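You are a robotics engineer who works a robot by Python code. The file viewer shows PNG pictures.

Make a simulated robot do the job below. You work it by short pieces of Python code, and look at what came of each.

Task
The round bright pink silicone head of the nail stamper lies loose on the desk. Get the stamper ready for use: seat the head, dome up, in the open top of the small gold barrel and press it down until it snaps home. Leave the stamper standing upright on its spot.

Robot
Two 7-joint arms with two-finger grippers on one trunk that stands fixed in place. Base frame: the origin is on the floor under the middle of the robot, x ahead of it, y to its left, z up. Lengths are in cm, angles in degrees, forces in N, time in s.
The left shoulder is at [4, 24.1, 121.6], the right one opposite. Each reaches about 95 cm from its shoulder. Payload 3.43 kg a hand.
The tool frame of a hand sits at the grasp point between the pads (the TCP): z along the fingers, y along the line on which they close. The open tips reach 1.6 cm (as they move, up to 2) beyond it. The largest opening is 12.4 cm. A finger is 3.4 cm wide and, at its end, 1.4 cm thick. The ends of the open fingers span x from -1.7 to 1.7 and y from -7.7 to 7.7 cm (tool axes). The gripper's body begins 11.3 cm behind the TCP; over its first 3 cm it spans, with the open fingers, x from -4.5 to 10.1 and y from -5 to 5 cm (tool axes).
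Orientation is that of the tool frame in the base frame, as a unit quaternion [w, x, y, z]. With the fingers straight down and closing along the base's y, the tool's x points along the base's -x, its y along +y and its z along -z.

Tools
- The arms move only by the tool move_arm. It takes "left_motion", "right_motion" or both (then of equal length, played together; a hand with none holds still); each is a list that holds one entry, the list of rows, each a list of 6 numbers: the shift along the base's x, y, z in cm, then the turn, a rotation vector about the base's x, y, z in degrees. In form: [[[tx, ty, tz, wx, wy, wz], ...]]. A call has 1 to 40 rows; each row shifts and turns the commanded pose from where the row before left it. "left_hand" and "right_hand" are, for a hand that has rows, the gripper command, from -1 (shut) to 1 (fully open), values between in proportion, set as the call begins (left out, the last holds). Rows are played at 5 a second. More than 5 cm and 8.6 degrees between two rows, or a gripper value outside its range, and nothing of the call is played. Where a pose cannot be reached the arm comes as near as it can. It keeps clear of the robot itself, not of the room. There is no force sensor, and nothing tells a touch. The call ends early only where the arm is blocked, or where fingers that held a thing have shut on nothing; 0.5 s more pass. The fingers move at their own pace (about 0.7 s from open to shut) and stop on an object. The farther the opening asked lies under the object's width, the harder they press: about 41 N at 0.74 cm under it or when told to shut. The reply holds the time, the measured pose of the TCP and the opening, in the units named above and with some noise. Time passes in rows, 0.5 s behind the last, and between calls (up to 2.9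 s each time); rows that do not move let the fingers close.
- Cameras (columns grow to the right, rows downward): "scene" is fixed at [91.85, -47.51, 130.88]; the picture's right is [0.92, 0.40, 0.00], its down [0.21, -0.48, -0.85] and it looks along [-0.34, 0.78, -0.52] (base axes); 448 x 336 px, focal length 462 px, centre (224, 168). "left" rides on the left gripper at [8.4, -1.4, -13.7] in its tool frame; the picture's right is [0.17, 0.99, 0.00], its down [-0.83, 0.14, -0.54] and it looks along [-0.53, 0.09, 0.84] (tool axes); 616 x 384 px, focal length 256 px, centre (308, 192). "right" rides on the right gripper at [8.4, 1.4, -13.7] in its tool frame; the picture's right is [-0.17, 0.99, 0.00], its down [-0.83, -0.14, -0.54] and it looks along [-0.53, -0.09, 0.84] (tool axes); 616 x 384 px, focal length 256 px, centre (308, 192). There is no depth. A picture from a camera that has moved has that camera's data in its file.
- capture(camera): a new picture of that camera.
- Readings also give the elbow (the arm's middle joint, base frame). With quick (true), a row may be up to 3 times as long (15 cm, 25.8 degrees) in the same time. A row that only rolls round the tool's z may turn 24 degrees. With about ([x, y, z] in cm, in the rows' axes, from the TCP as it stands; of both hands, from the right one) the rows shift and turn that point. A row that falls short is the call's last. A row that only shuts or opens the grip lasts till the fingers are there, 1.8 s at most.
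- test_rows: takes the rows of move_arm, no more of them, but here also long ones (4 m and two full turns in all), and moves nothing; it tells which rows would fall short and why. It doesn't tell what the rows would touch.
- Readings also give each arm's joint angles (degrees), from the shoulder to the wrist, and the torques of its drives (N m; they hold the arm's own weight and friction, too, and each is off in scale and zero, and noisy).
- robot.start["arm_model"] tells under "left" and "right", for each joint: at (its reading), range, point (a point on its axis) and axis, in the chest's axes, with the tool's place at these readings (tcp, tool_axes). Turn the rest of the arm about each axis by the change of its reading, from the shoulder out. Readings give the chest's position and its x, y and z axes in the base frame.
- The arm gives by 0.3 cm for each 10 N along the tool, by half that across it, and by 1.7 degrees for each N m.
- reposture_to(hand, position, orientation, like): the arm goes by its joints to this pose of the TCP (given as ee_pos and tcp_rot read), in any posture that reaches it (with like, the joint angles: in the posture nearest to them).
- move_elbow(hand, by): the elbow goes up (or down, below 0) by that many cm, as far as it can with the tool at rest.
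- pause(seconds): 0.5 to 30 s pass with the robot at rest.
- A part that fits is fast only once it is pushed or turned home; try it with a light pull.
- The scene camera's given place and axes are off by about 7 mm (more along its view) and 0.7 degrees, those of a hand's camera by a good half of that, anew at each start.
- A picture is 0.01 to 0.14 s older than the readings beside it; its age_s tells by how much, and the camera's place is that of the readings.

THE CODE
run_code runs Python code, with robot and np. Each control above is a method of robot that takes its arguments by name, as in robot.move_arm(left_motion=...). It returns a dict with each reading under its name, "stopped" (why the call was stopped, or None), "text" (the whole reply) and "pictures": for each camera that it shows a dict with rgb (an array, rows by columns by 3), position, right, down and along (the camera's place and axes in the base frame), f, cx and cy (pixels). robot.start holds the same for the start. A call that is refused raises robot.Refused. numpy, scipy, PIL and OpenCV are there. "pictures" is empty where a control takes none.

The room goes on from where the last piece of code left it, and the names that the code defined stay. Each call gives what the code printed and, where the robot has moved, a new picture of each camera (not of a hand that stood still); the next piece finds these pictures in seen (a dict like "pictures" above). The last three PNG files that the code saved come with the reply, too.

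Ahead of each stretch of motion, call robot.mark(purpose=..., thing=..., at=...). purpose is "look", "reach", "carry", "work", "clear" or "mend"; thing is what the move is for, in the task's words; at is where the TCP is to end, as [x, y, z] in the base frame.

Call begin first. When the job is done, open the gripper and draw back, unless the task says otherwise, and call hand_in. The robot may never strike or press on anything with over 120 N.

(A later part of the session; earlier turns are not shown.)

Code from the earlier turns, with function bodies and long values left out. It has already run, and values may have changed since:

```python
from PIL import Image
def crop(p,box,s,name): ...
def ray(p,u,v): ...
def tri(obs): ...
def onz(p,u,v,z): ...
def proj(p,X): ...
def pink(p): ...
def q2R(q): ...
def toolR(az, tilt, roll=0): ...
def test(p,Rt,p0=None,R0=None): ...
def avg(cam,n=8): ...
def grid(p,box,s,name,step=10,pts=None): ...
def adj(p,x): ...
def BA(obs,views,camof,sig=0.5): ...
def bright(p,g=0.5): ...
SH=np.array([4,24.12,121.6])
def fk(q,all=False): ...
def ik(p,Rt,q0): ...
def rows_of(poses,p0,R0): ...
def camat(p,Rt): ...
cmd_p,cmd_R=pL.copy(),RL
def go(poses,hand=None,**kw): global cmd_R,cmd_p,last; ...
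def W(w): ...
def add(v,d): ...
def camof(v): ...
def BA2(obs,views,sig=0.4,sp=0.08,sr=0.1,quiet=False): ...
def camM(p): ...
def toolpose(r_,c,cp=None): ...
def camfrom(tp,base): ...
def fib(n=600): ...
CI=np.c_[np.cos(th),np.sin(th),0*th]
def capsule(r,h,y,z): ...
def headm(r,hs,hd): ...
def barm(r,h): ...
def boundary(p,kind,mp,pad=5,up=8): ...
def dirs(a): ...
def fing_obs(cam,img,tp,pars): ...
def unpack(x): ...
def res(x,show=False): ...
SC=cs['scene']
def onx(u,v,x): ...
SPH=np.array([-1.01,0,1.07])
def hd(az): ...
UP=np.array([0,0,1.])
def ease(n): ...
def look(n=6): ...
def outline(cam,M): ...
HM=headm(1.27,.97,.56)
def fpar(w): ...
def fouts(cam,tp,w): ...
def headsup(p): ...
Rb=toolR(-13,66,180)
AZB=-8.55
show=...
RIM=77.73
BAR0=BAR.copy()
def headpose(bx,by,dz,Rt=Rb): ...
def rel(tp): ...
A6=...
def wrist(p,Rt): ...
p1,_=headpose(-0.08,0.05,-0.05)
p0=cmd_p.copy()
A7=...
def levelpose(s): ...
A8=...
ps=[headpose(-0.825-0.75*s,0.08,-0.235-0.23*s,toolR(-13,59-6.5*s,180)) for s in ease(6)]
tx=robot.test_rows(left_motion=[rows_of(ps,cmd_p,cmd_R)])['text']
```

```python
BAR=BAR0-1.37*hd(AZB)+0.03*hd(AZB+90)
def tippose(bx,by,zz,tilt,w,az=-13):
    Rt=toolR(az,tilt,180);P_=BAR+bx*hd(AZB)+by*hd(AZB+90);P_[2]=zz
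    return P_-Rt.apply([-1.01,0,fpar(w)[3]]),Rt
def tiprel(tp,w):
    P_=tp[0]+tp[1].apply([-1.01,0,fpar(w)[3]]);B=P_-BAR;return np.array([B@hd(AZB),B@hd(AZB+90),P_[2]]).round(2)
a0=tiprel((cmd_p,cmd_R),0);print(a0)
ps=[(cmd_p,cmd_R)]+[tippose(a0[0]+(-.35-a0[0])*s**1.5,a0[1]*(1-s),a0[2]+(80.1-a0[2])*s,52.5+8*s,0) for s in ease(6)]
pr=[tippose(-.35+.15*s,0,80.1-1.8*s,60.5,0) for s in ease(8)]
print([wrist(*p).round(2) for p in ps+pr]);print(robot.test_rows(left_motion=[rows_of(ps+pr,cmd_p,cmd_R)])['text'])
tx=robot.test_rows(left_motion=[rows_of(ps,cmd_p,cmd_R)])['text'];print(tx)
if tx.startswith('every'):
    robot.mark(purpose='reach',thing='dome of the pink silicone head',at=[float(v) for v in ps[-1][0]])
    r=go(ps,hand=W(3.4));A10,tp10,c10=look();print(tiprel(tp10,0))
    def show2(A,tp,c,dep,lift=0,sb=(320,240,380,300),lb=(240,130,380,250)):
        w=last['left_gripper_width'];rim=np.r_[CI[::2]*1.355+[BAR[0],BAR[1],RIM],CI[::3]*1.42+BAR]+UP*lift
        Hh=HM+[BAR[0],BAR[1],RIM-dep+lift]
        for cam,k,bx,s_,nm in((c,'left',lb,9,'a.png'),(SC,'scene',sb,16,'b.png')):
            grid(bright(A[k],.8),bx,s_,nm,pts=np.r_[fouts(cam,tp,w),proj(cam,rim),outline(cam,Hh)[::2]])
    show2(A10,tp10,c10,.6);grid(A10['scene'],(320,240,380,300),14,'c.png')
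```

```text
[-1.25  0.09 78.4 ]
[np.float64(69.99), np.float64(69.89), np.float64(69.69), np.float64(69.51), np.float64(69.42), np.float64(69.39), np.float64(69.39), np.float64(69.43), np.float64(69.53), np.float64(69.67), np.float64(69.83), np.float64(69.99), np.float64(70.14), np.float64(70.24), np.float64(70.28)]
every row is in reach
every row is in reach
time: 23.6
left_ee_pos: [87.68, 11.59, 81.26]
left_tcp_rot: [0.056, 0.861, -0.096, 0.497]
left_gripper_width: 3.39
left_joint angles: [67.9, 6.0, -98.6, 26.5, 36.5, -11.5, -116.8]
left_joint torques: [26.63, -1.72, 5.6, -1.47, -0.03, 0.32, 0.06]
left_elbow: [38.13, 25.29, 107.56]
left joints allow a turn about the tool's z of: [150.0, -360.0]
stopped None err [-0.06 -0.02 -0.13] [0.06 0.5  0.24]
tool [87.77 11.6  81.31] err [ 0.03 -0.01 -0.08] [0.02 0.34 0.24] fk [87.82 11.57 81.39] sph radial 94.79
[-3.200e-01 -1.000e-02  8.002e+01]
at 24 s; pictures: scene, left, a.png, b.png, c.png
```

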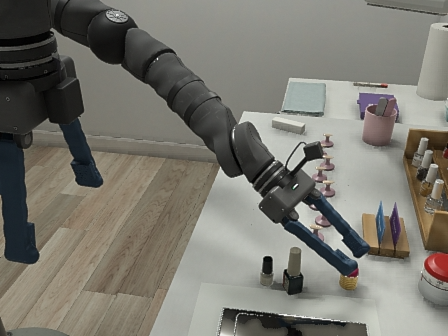

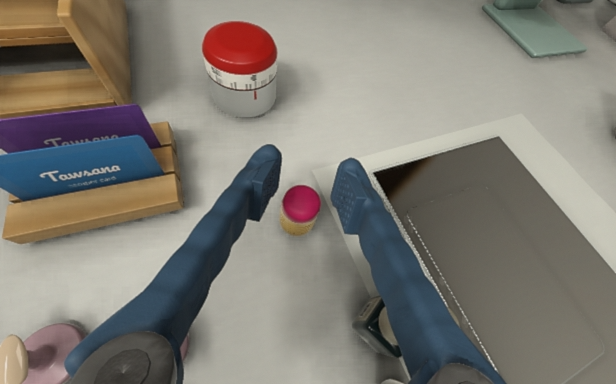

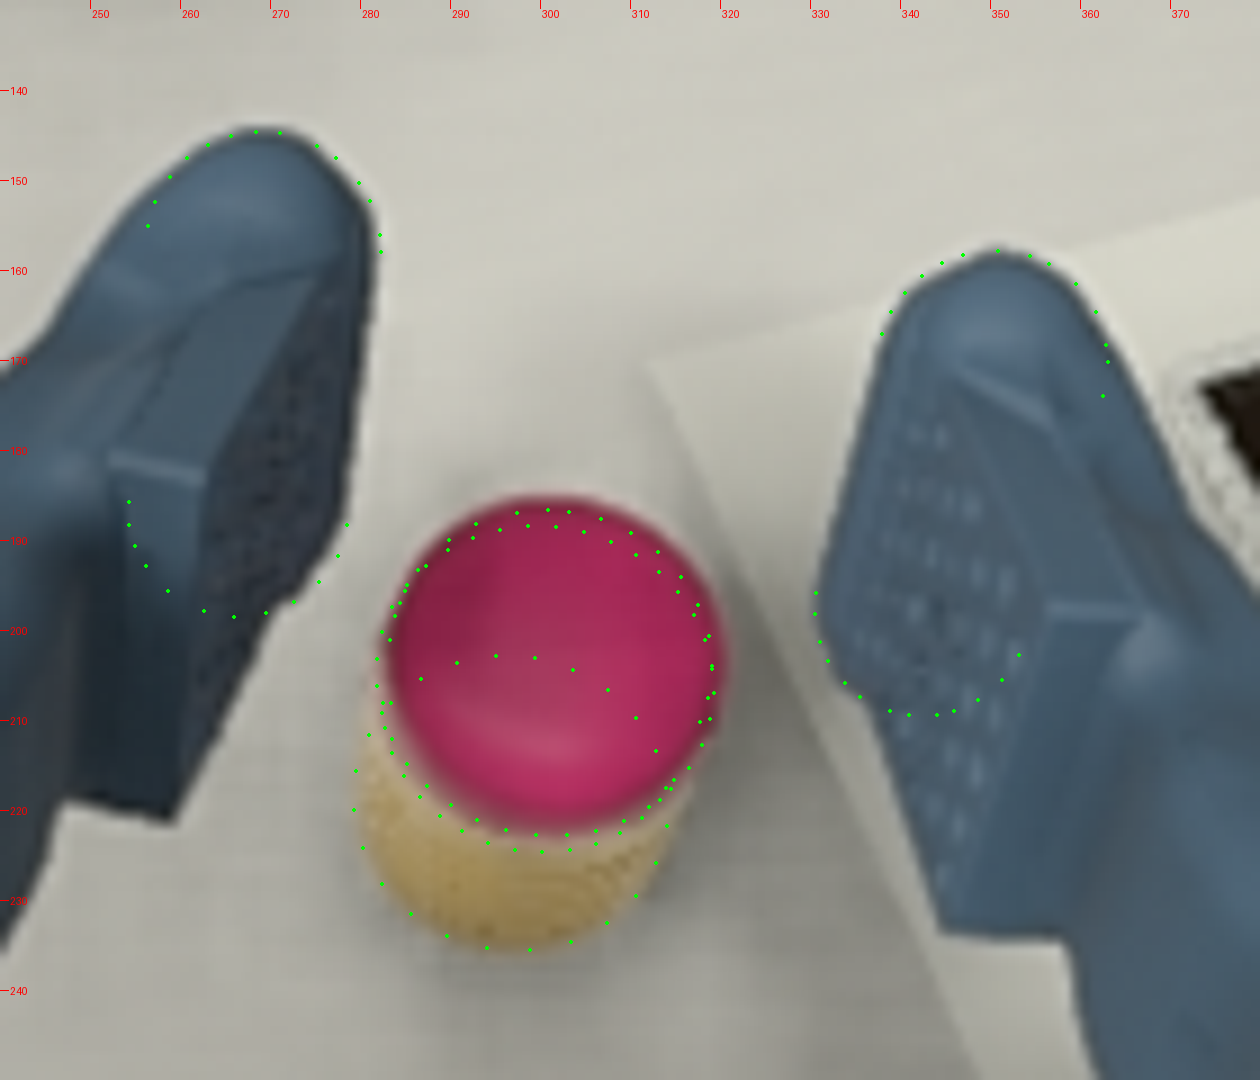

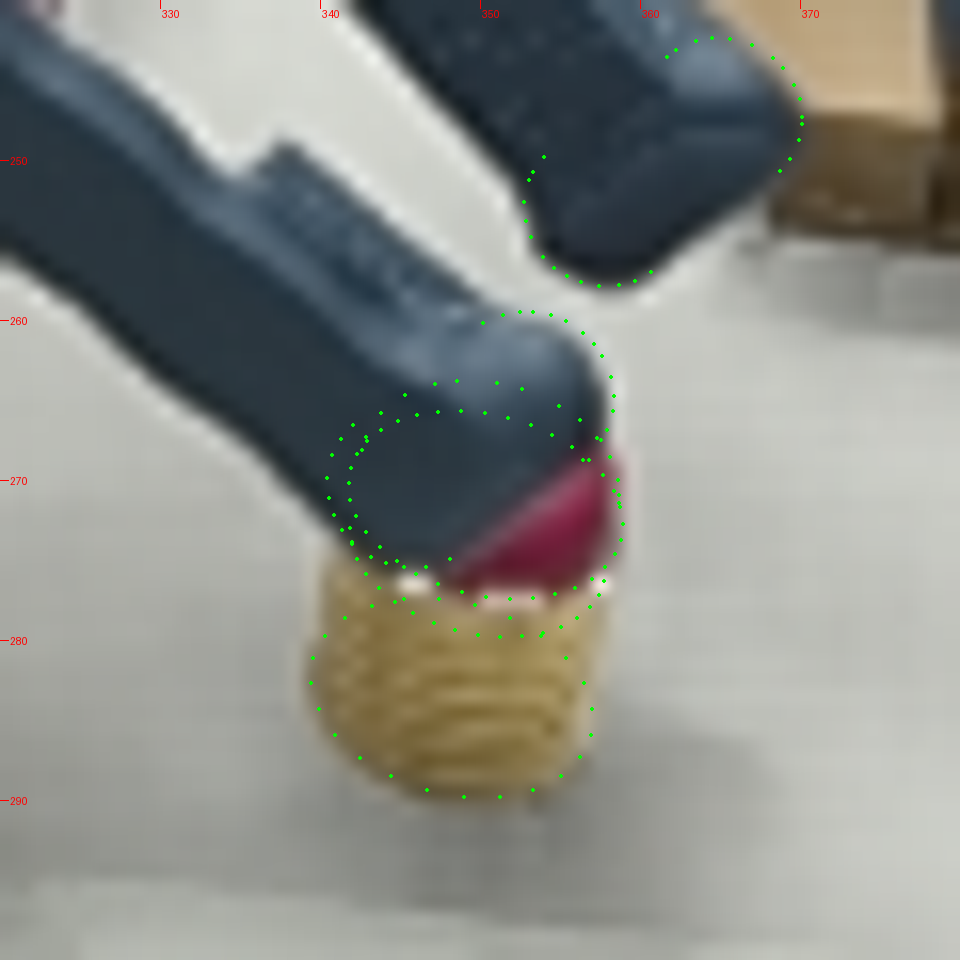

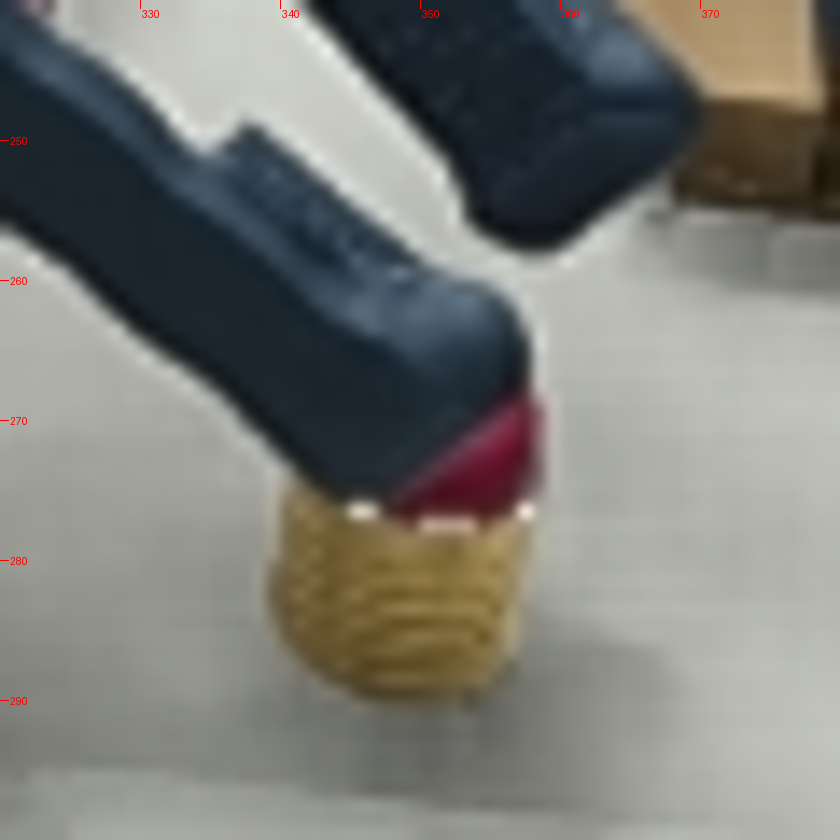

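```python
ps=[(cmd_p,cmd_R)]+[tippose(-.35+.08*s*s,0,80.1-1.65*s,60.5+1.0*min(1,2.5*s),0) for s in ease(9)]
print([wrist(*p).round(2) for p in ps])
tx=robot.test_rows(left_motion=[rows_of(ps,cmd_p,cmd_R)])['text'];print(tx)
if tx.startswith('every'):
    robot.mark(purpose='work',thing='pink silicone head',at=[float(v) for v in ps[-1][0]])
    r=go(ps,hand=-1);A11,tp11,c11=look();print(tiprel(tp11,0))
    show2(A11,tp11,c11,1.0);grid(A11['scene'],(320,240,380,300),14,'c.png')
```

```text
[np.float64(69.39), np.float64(69.41), np.float64(69.46), np.float64(69.54), np.float64(69.64), np.float64(69.77), np.float64(69.89), np.float64(70.0), np.float64(70.08), np.float64(70.11)]
every row is in reach
time: 26.8
left_ee_pos: [88.03, 11.54, 80.23]
left_tcp_rot: [0.06, 0.852, -0.095, 0.511]
left_gripper_width: 0.01
left_joint angles: [66.9, 0.3, -109.1, 14.7, 41.3, -2.7, -116.0]
left_joint torques: [19.22, -1.74, 2.63, -2.8, 0.28, -0.56, 0.06]
left_elbow: [37.19, 21.3, 106.28]
left joints allow a turn about the tool's z of: [280.0, -360.0]
stopped None err [ 0.24 -0.06  0.49] [-0.39 -0.36  0.1 ]
tool [88.02 11.55 80.19] err [ 0.22 -0.05  0.46] [-0.36 -0.29  0.2 ] fk [88.   11.57 80.12] sph radial 95.54
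[-4.000e-02 -2.000e-02  7.891e+01]
at 27 s; pictures: scene, left, a.png, b.png, c.png
```

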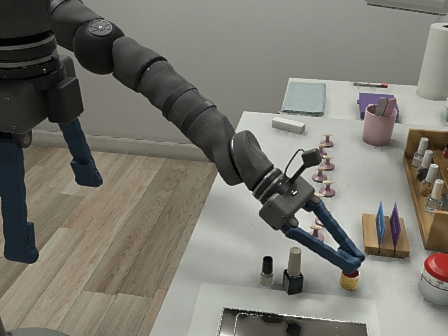

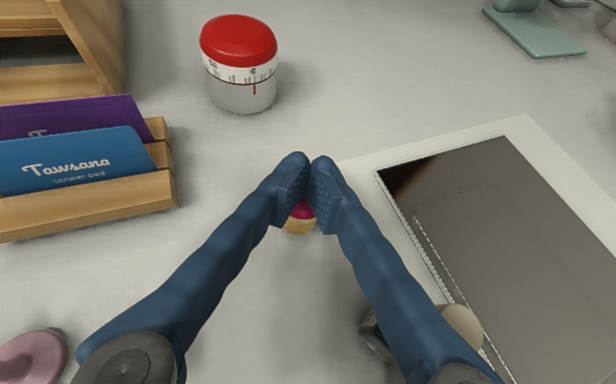

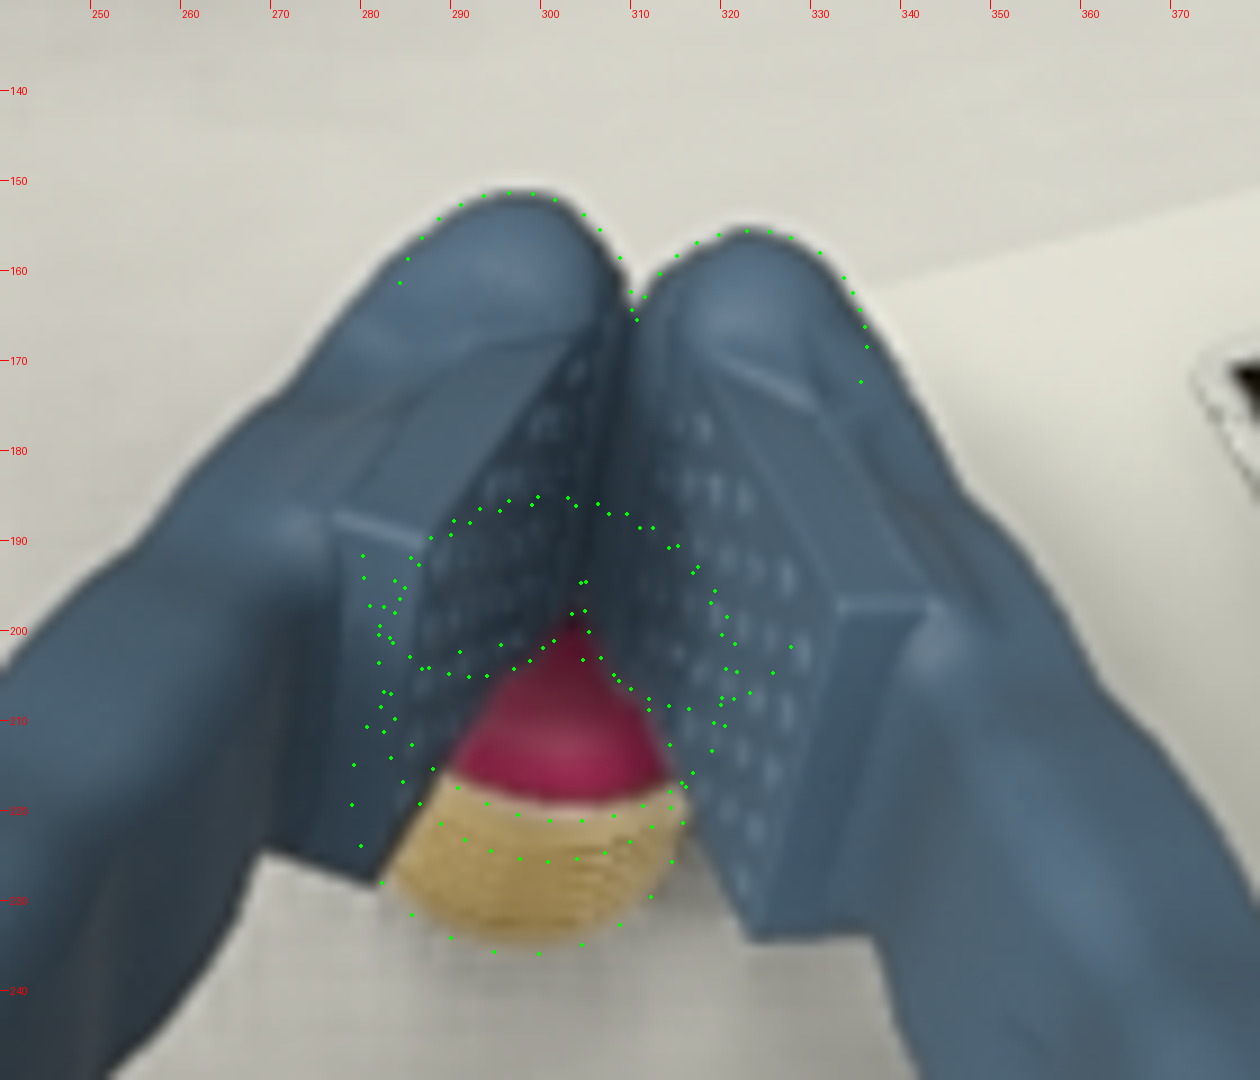

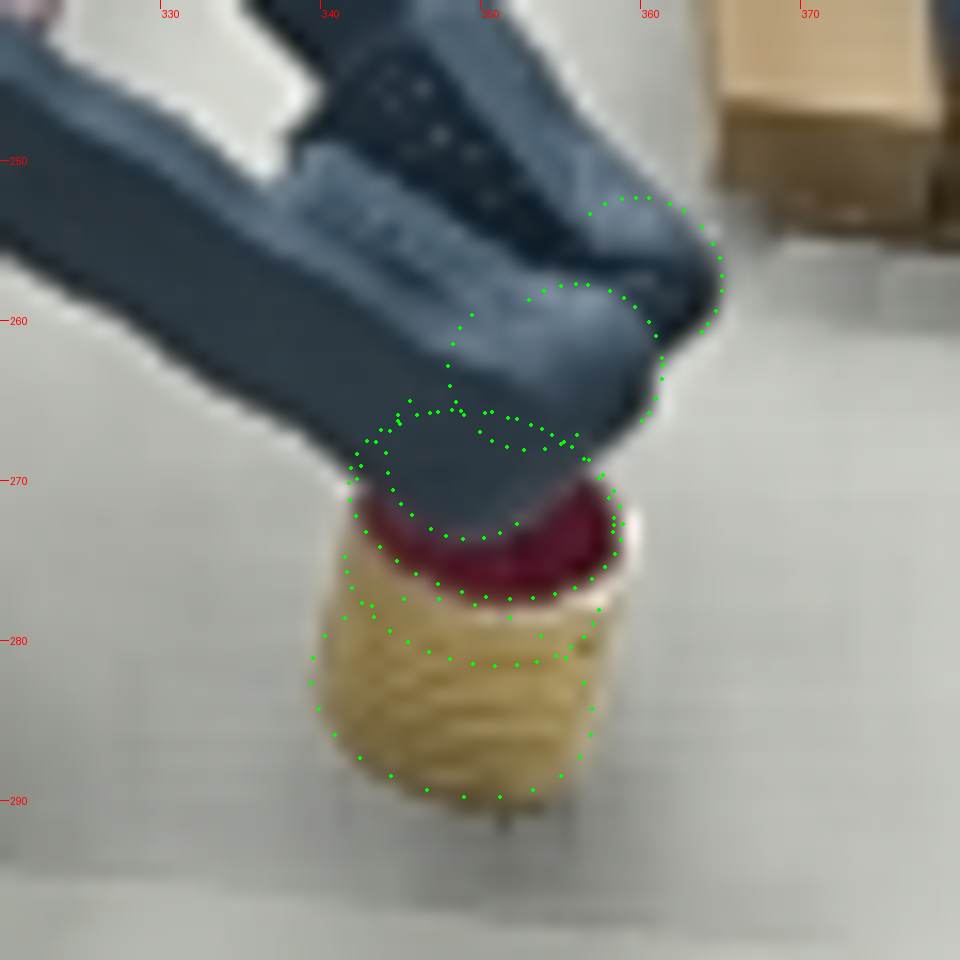

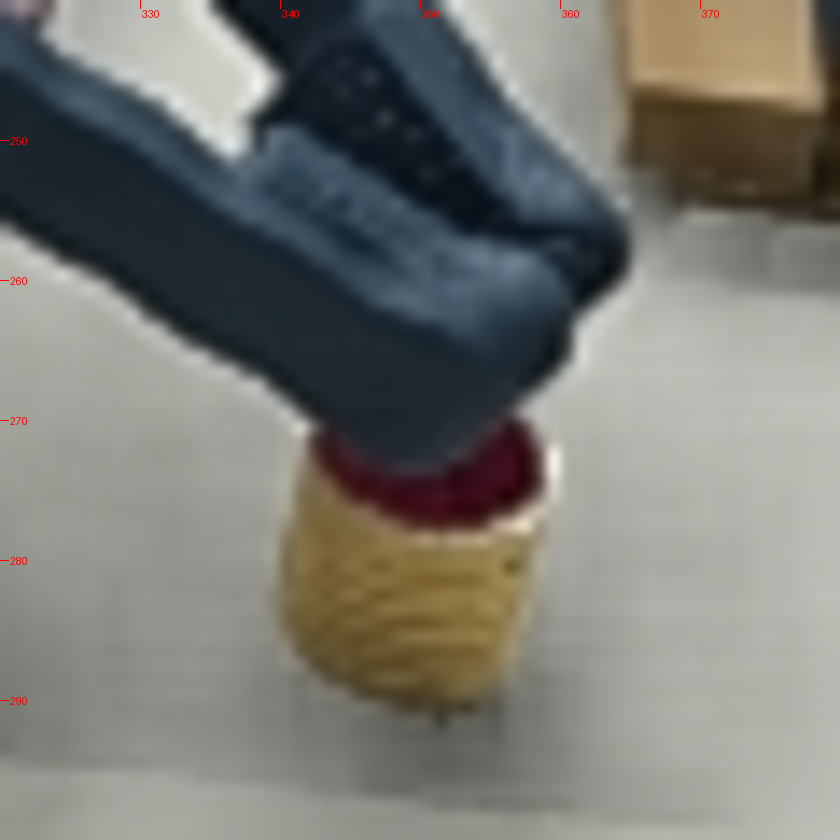

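```python
ps=[tippose(-.27-.33*s,0,78.45-.65*s,61.5,0) for s in ease(4)]
print([wrist(*p).round(2) for p in ps])
tx=robot.test_rows(left_motion=[rows_of(ps,cmd_p,cmd_R)])['text'];print(tx)
if tx.startswith('every'):
    r=go(ps);A12,tp12,c12=look();print(tiprel(tp12,0))
    im=np.concatenate([A['scene']['rgb'][250:300,330:370] for A in(A10,A11,A12)],1);Image.fromarray(im).resize((120*12,600),Image.BICUBIC).save('a.png')
    im=np.concatenate([A['left']['rgb'][175:245,270:330] for A in(A10,A11,A12)],1);Image.fromarray(im).resize((180*8,560),Image.BICUBIC).save('b.png')
```

```text
[np.float64(70.1), np.float64(70.1), np.float64(70.09), np.float64(70.09)]
every row is in reach
time: 27.7
left_ee_pos: [87.95, 11.58, 80.15]
left_tcp_rot: [0.059, 0.851, -0.093, 0.514]
left_gripper_width: 0.01
left_joint angles: [66.4, -0.4, -108.1, 13.2, 40.1, -1.8, -116.2]
left_joint torques: [7.84, -1.31, 1.45, -0.48, 0.16, -1.6, -0.01]
left_elbow: [37.33, 20.84, 106.02]
left joints allow a turn about the tool's z of: [270.0, -360.0]
stopped None err [ 0.48 -0.07  1.06] [-0.45 -0.71  0.36]
tool [88.01 11.51 80.13] err [ 0.54 -0.14  1.04] [-0.47 -0.73  0.31] fk [88.03 11.46 80.12] sph radial 95.57
[-3.000e-02 -6.000e-02  7.884e+01]
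at 28 s; pictures: scene, a.png, b.png
```

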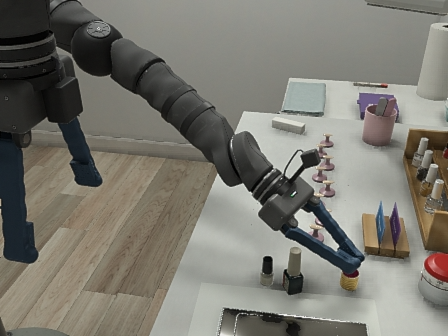

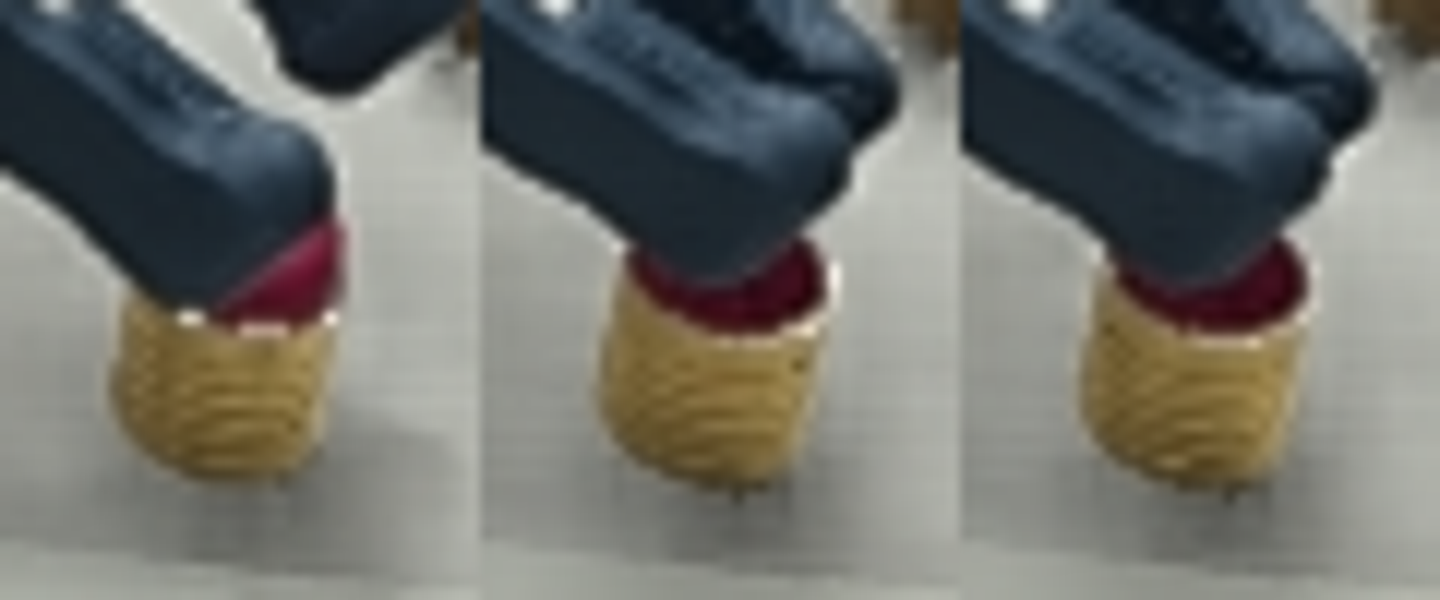

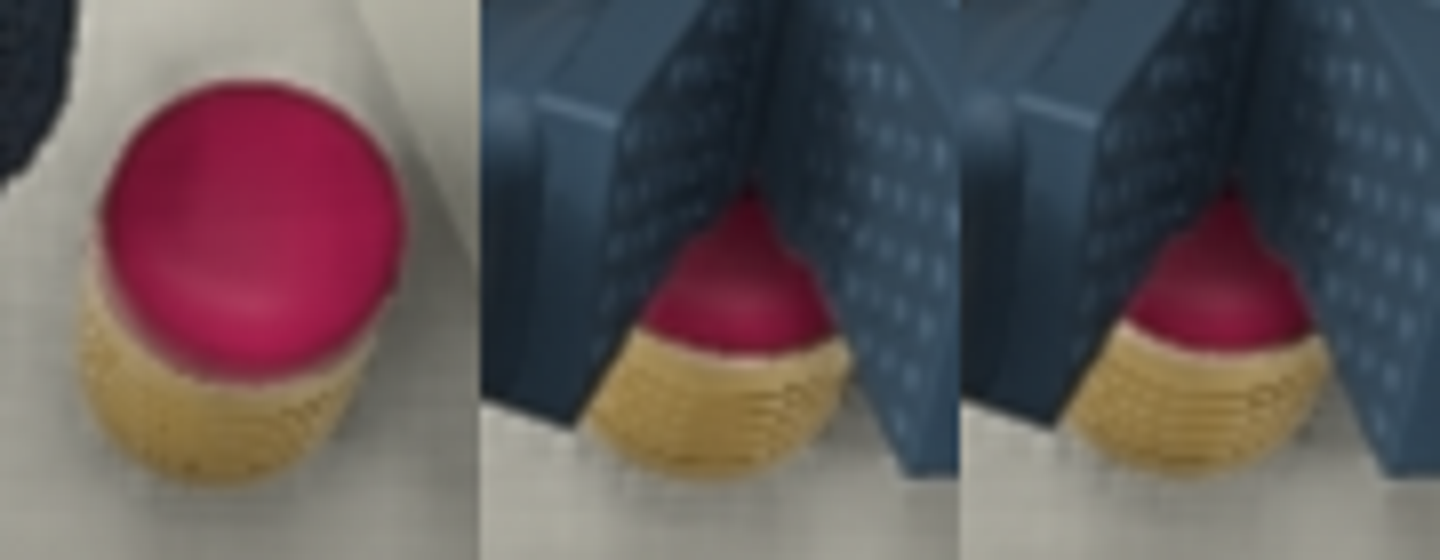

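```python
ps=[tippose(a,0,zz,61.5,0) for a,zz in((-.5,78.0),(-.25,78.45),(-.05,78.95),(0,79.4),(0,79.7),(0,79.8))]
print([wrist(*p).round(2) for p in ps])
tx=robot.test_rows(left_motion=[rows_of(ps,cmd_p,cmd_R)])['text'];print(tx)
if tx.startswith('every'):
    robot.mark(purpose='clear',thing='pink silicone head',at=[float(v) for v in ps[-1][0]])
    r=go(ps);A13,tp13,c13=look();print(tiprel(tp13,0))
    BAR=BAR0-1.27*hd(AZB)
    show2(A13,tp13,c13,1.0);grid(A13['scene'],(320,240,380,300),14,'c.png')
```

```text
[np.float64(70.09), np.float64(70.12), np.float64(70.09), np.float64(69.95), np.float64(69.82), np.float64(69.78)]
every row is in reach
time: 29.3
left_ee_pos: [88.18, 11.46, 81.1]
left_tcp_rot: [0.057, 0.854, -0.094, 0.508]
left_gripper_width: 0.01
left_joint angles: [67.5, 2.9, -102.5, 20.2, 34.9, -6.8, -114.0]
left_joint torques: [26.53, -1.41, 4.65, -1.7, -0.02, 0.14, 0.13]
left_elbow: [37.63, 22.85, 107.01]
left joints allow a turn about the tool's z of: [160.0, -360.0]
stopped None err [ 0.12 -0.1   0.01] [-0.1   0.02  0.37]
tool [88.18 11.45 81.03] err [ 0.12 -0.11 -0.06] [-0.16 -0.03  0.3 ] fk [88.18 11.43 81.04] sph radial 95.33
[ 0.14 -0.09 79.74]
at 29 s; pictures: scene, left, a.png, b.png, c.png
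```

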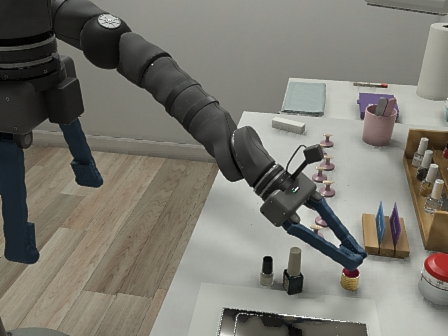

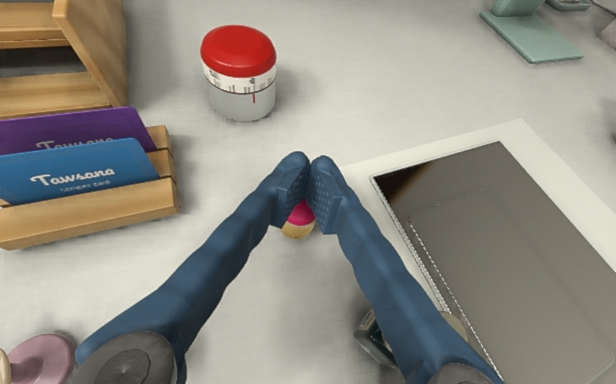

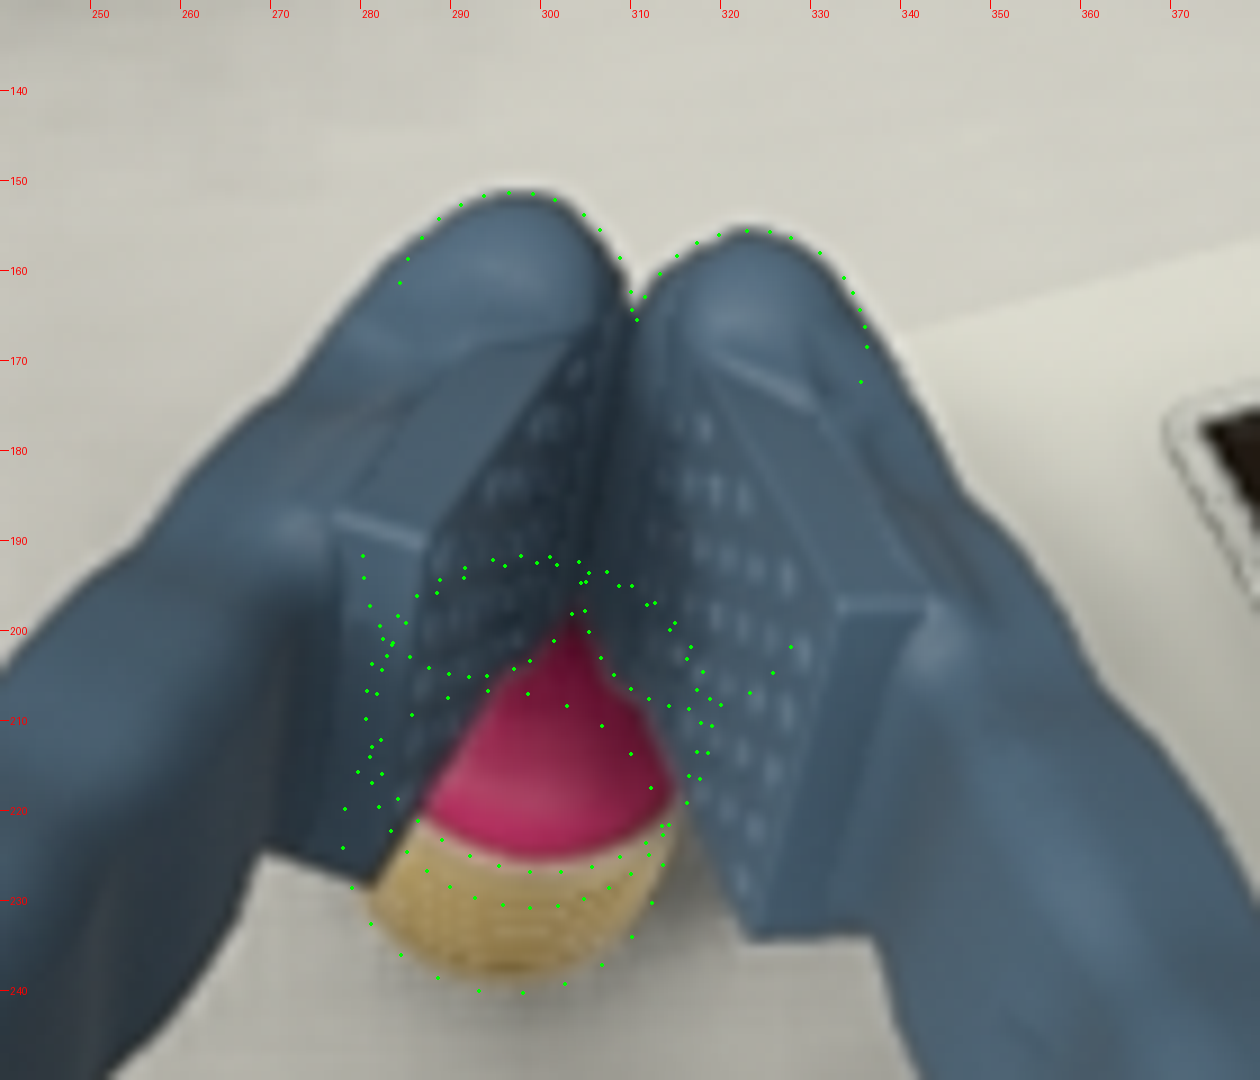

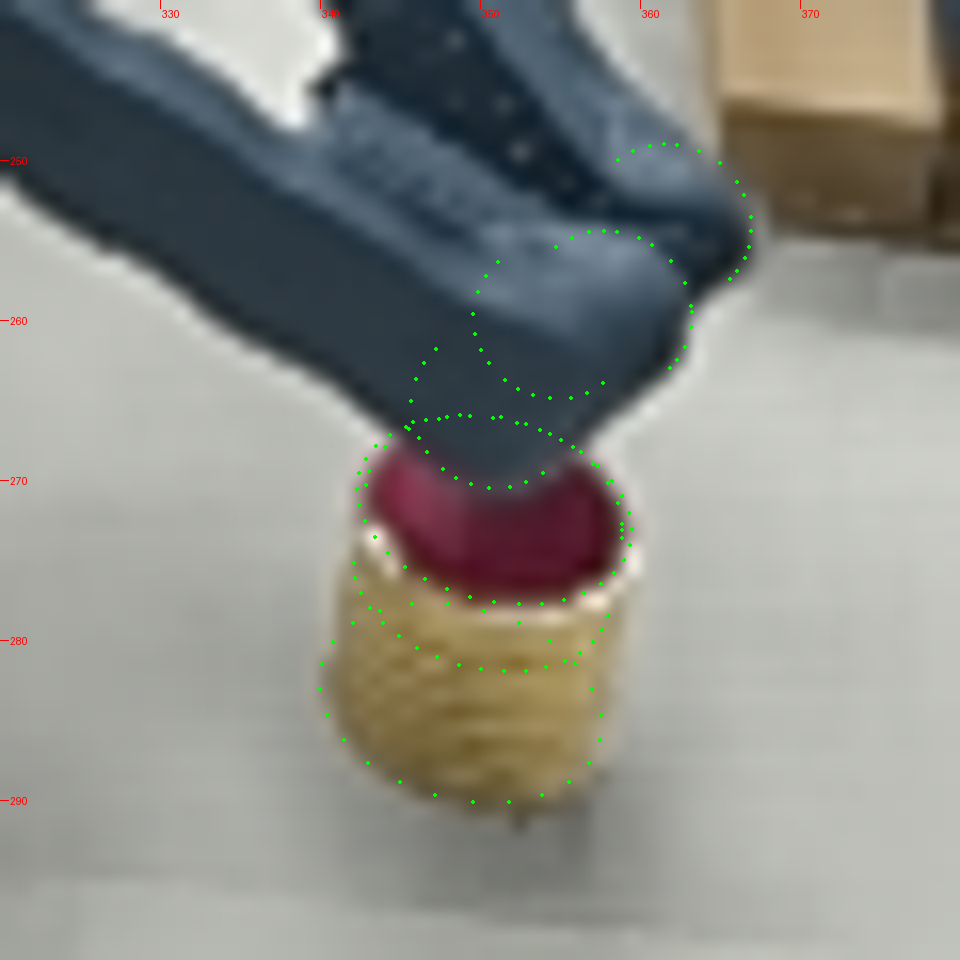

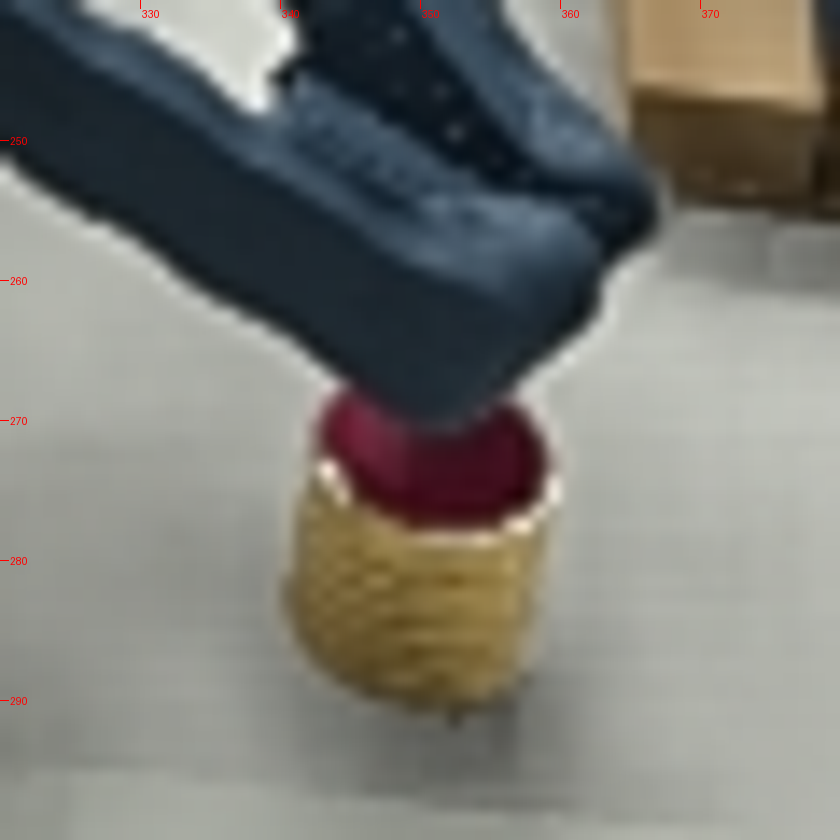

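```python
a0=None;BAR=BAR0-1.2*hd(AZB)+0.02*hd(AZB+90)
a0=tiprel((cmd_p,cmd_R),1.9);print(a0)
ps=[tippose(a0[0]+(-.22-a0[0])*s,a0[1]+(0.05-a0[1])*s,a0[2]+(78.47-a0[2])*s,61.5,1.9) for s in (0.0,0.02,0.08,0.2,0.4,0.62,0.82,0.95,1)]
print([wrist(*p).round(2) for p in ps])
tx=robot.test_rows(left_motion=[rows_of(ps,cmd_p,cmd_R)])['text'];print(tx)
if tx.startswith('every'):
    robot.mark(purpose='reach',thing='dome of the pink silicone head',at=[float(v) for v in ps[-1][0]])
    r=go(ps,hand=W(3.2));A14,tp14,c14=look();print(tiprel(tp14,1.9))
    show2(A14,tp14,c14,1.0);grid(A14['left'],(260,150,350,240),10,'c.png')
```

```text
[ 1.00e-02 -0.00e+00  7.97e+01]
[np.float64(69.78), np.float64(69.78), np.float64(69.8), np.float64(69.84), np.float64(69.9), np.float64(69.97), np.float64(70.03), np.float64(70.07), np.float64(70.09)]
every row is in reach
time: 32.1
left_ee_pos: [87.86, 11.64, 79.78]
left_tcp_rot: [0.059, 0.854, -0.095, 0.509]
left_gripper_width: 3.18
left_joint angles: [67.1, -0.3, -113.2, 13.8, 42.3, -2.0, -113.3]
left_joint torques: [27.36, -1.73, 3.22, -3.64, 0.18, 0.09, 0.01]
left_elbow: [37.24, 21.07, 105.99]
left joints allow a turn about the tool's z of: [280.0, -360.0]
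stopped None err [ 0.02 -0.01 -0.08] [-0.25 -0.06  0.17]
tool [87.91 11.63 79.83] err [ 0.08 -0.02 -0.03] [-0.25 -0.06  0.21] fk [87.94 11.57 79.95] sph radial 95.6
[-1.400e-01  4.000e-02  7.844e+01]
at 32 s; pictures: scene, left, a.png, b.png, c.png
```

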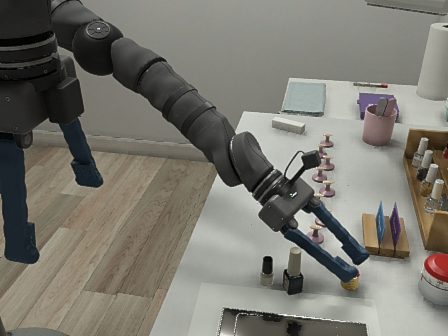

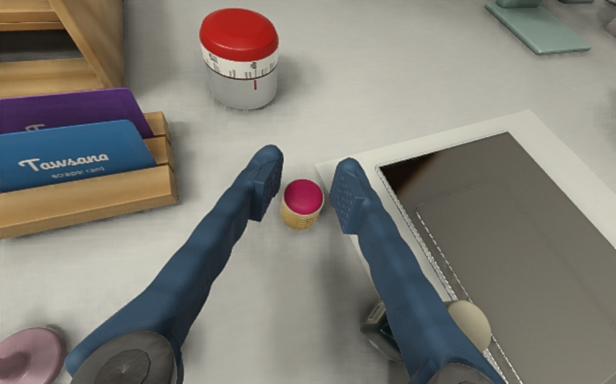

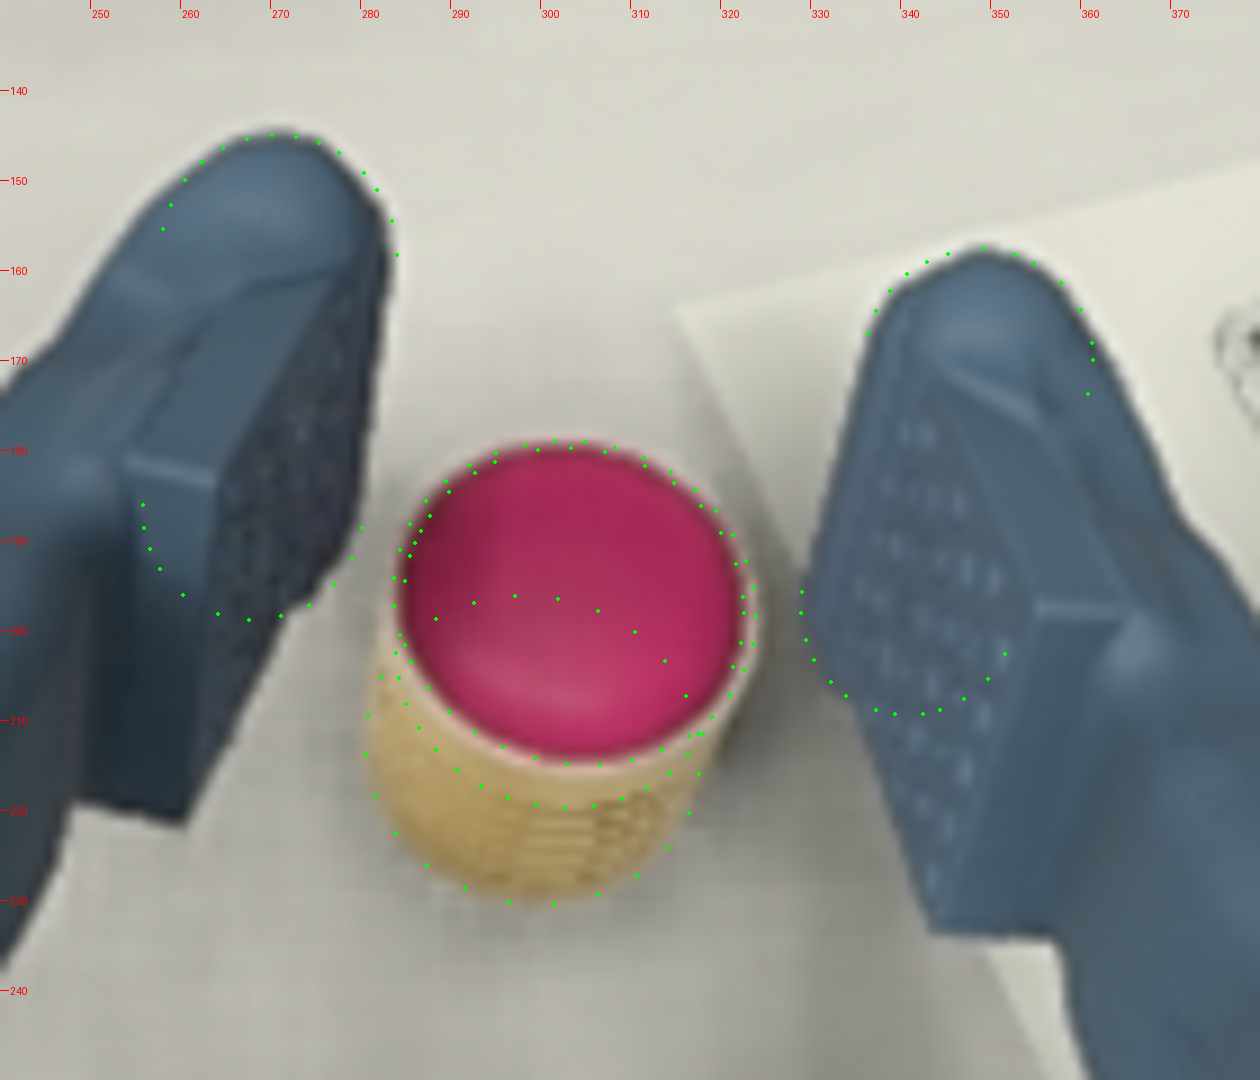

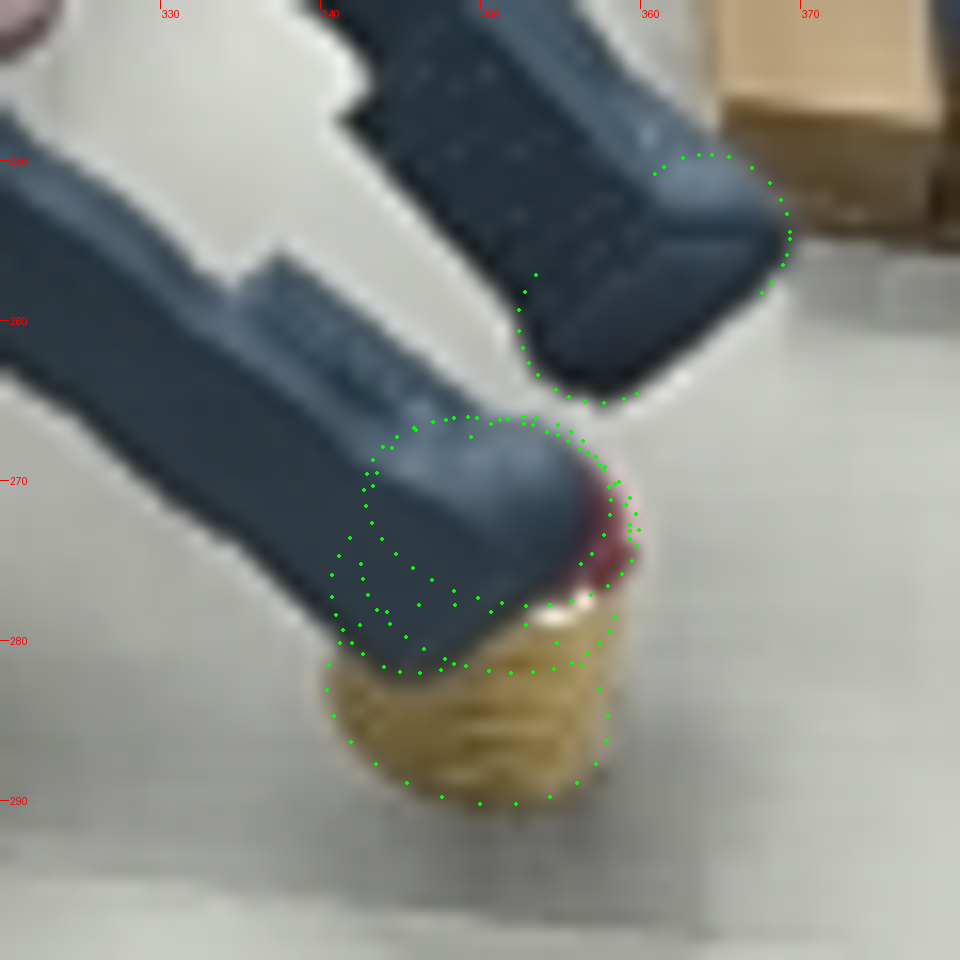

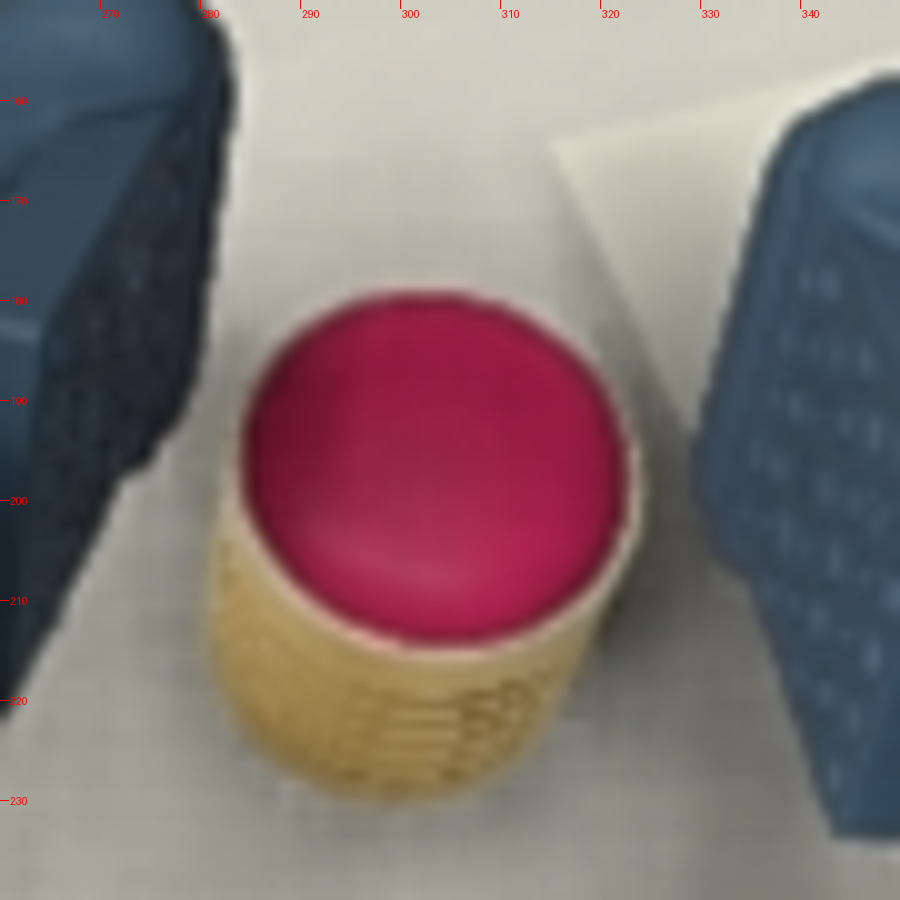

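```python
robot.mark(purpose='work',thing='pink silicone head',at=[float(v) for v in cmd_p+[0.1,0,0.5]])
r=go([(cmd_p,cmd_R)],hand=W(1.65));A15,tp15,c15=look();print(tiprel(tp15,last['left_gripper_width']))
show2(A15,tp15,c15,1.0);grid(A15['left'],(260,150,350,240),10,'c.png')
```

```text
time: 32.9
left_ee_pos: [87.95, 11.67, 80.08]
left_tcp_rot: [0.058, 0.853, -0.094, 0.509]
left_gripper_width: 1.66
left_joint angles: [67.1, -0.3, -113.2, 13.7, 42.2, -2.0, -113.3]
left_joint torques: [23.8, -2.83, 3.23, -3.28, 0.15, 0.2, 0.09]
left_elbow: [37.08, 21.06, 106.22]
left joints allow a turn about the tool's z of: [280.0, -360.0]
stopped None err [0.11 0.02 0.22] [-0.22 -0.13  0.31]
tool [88.   11.65 80.02] err [ 0.16 -0.    0.17] [-0.19 -0.14  0.29] fk [87.97 11.66 79.98] sph radial 95.58
[-8.000e-02  7.000e-02  7.865e+01]
at 33 s; pictures: scene, left, a.png, b.png, c.png
```

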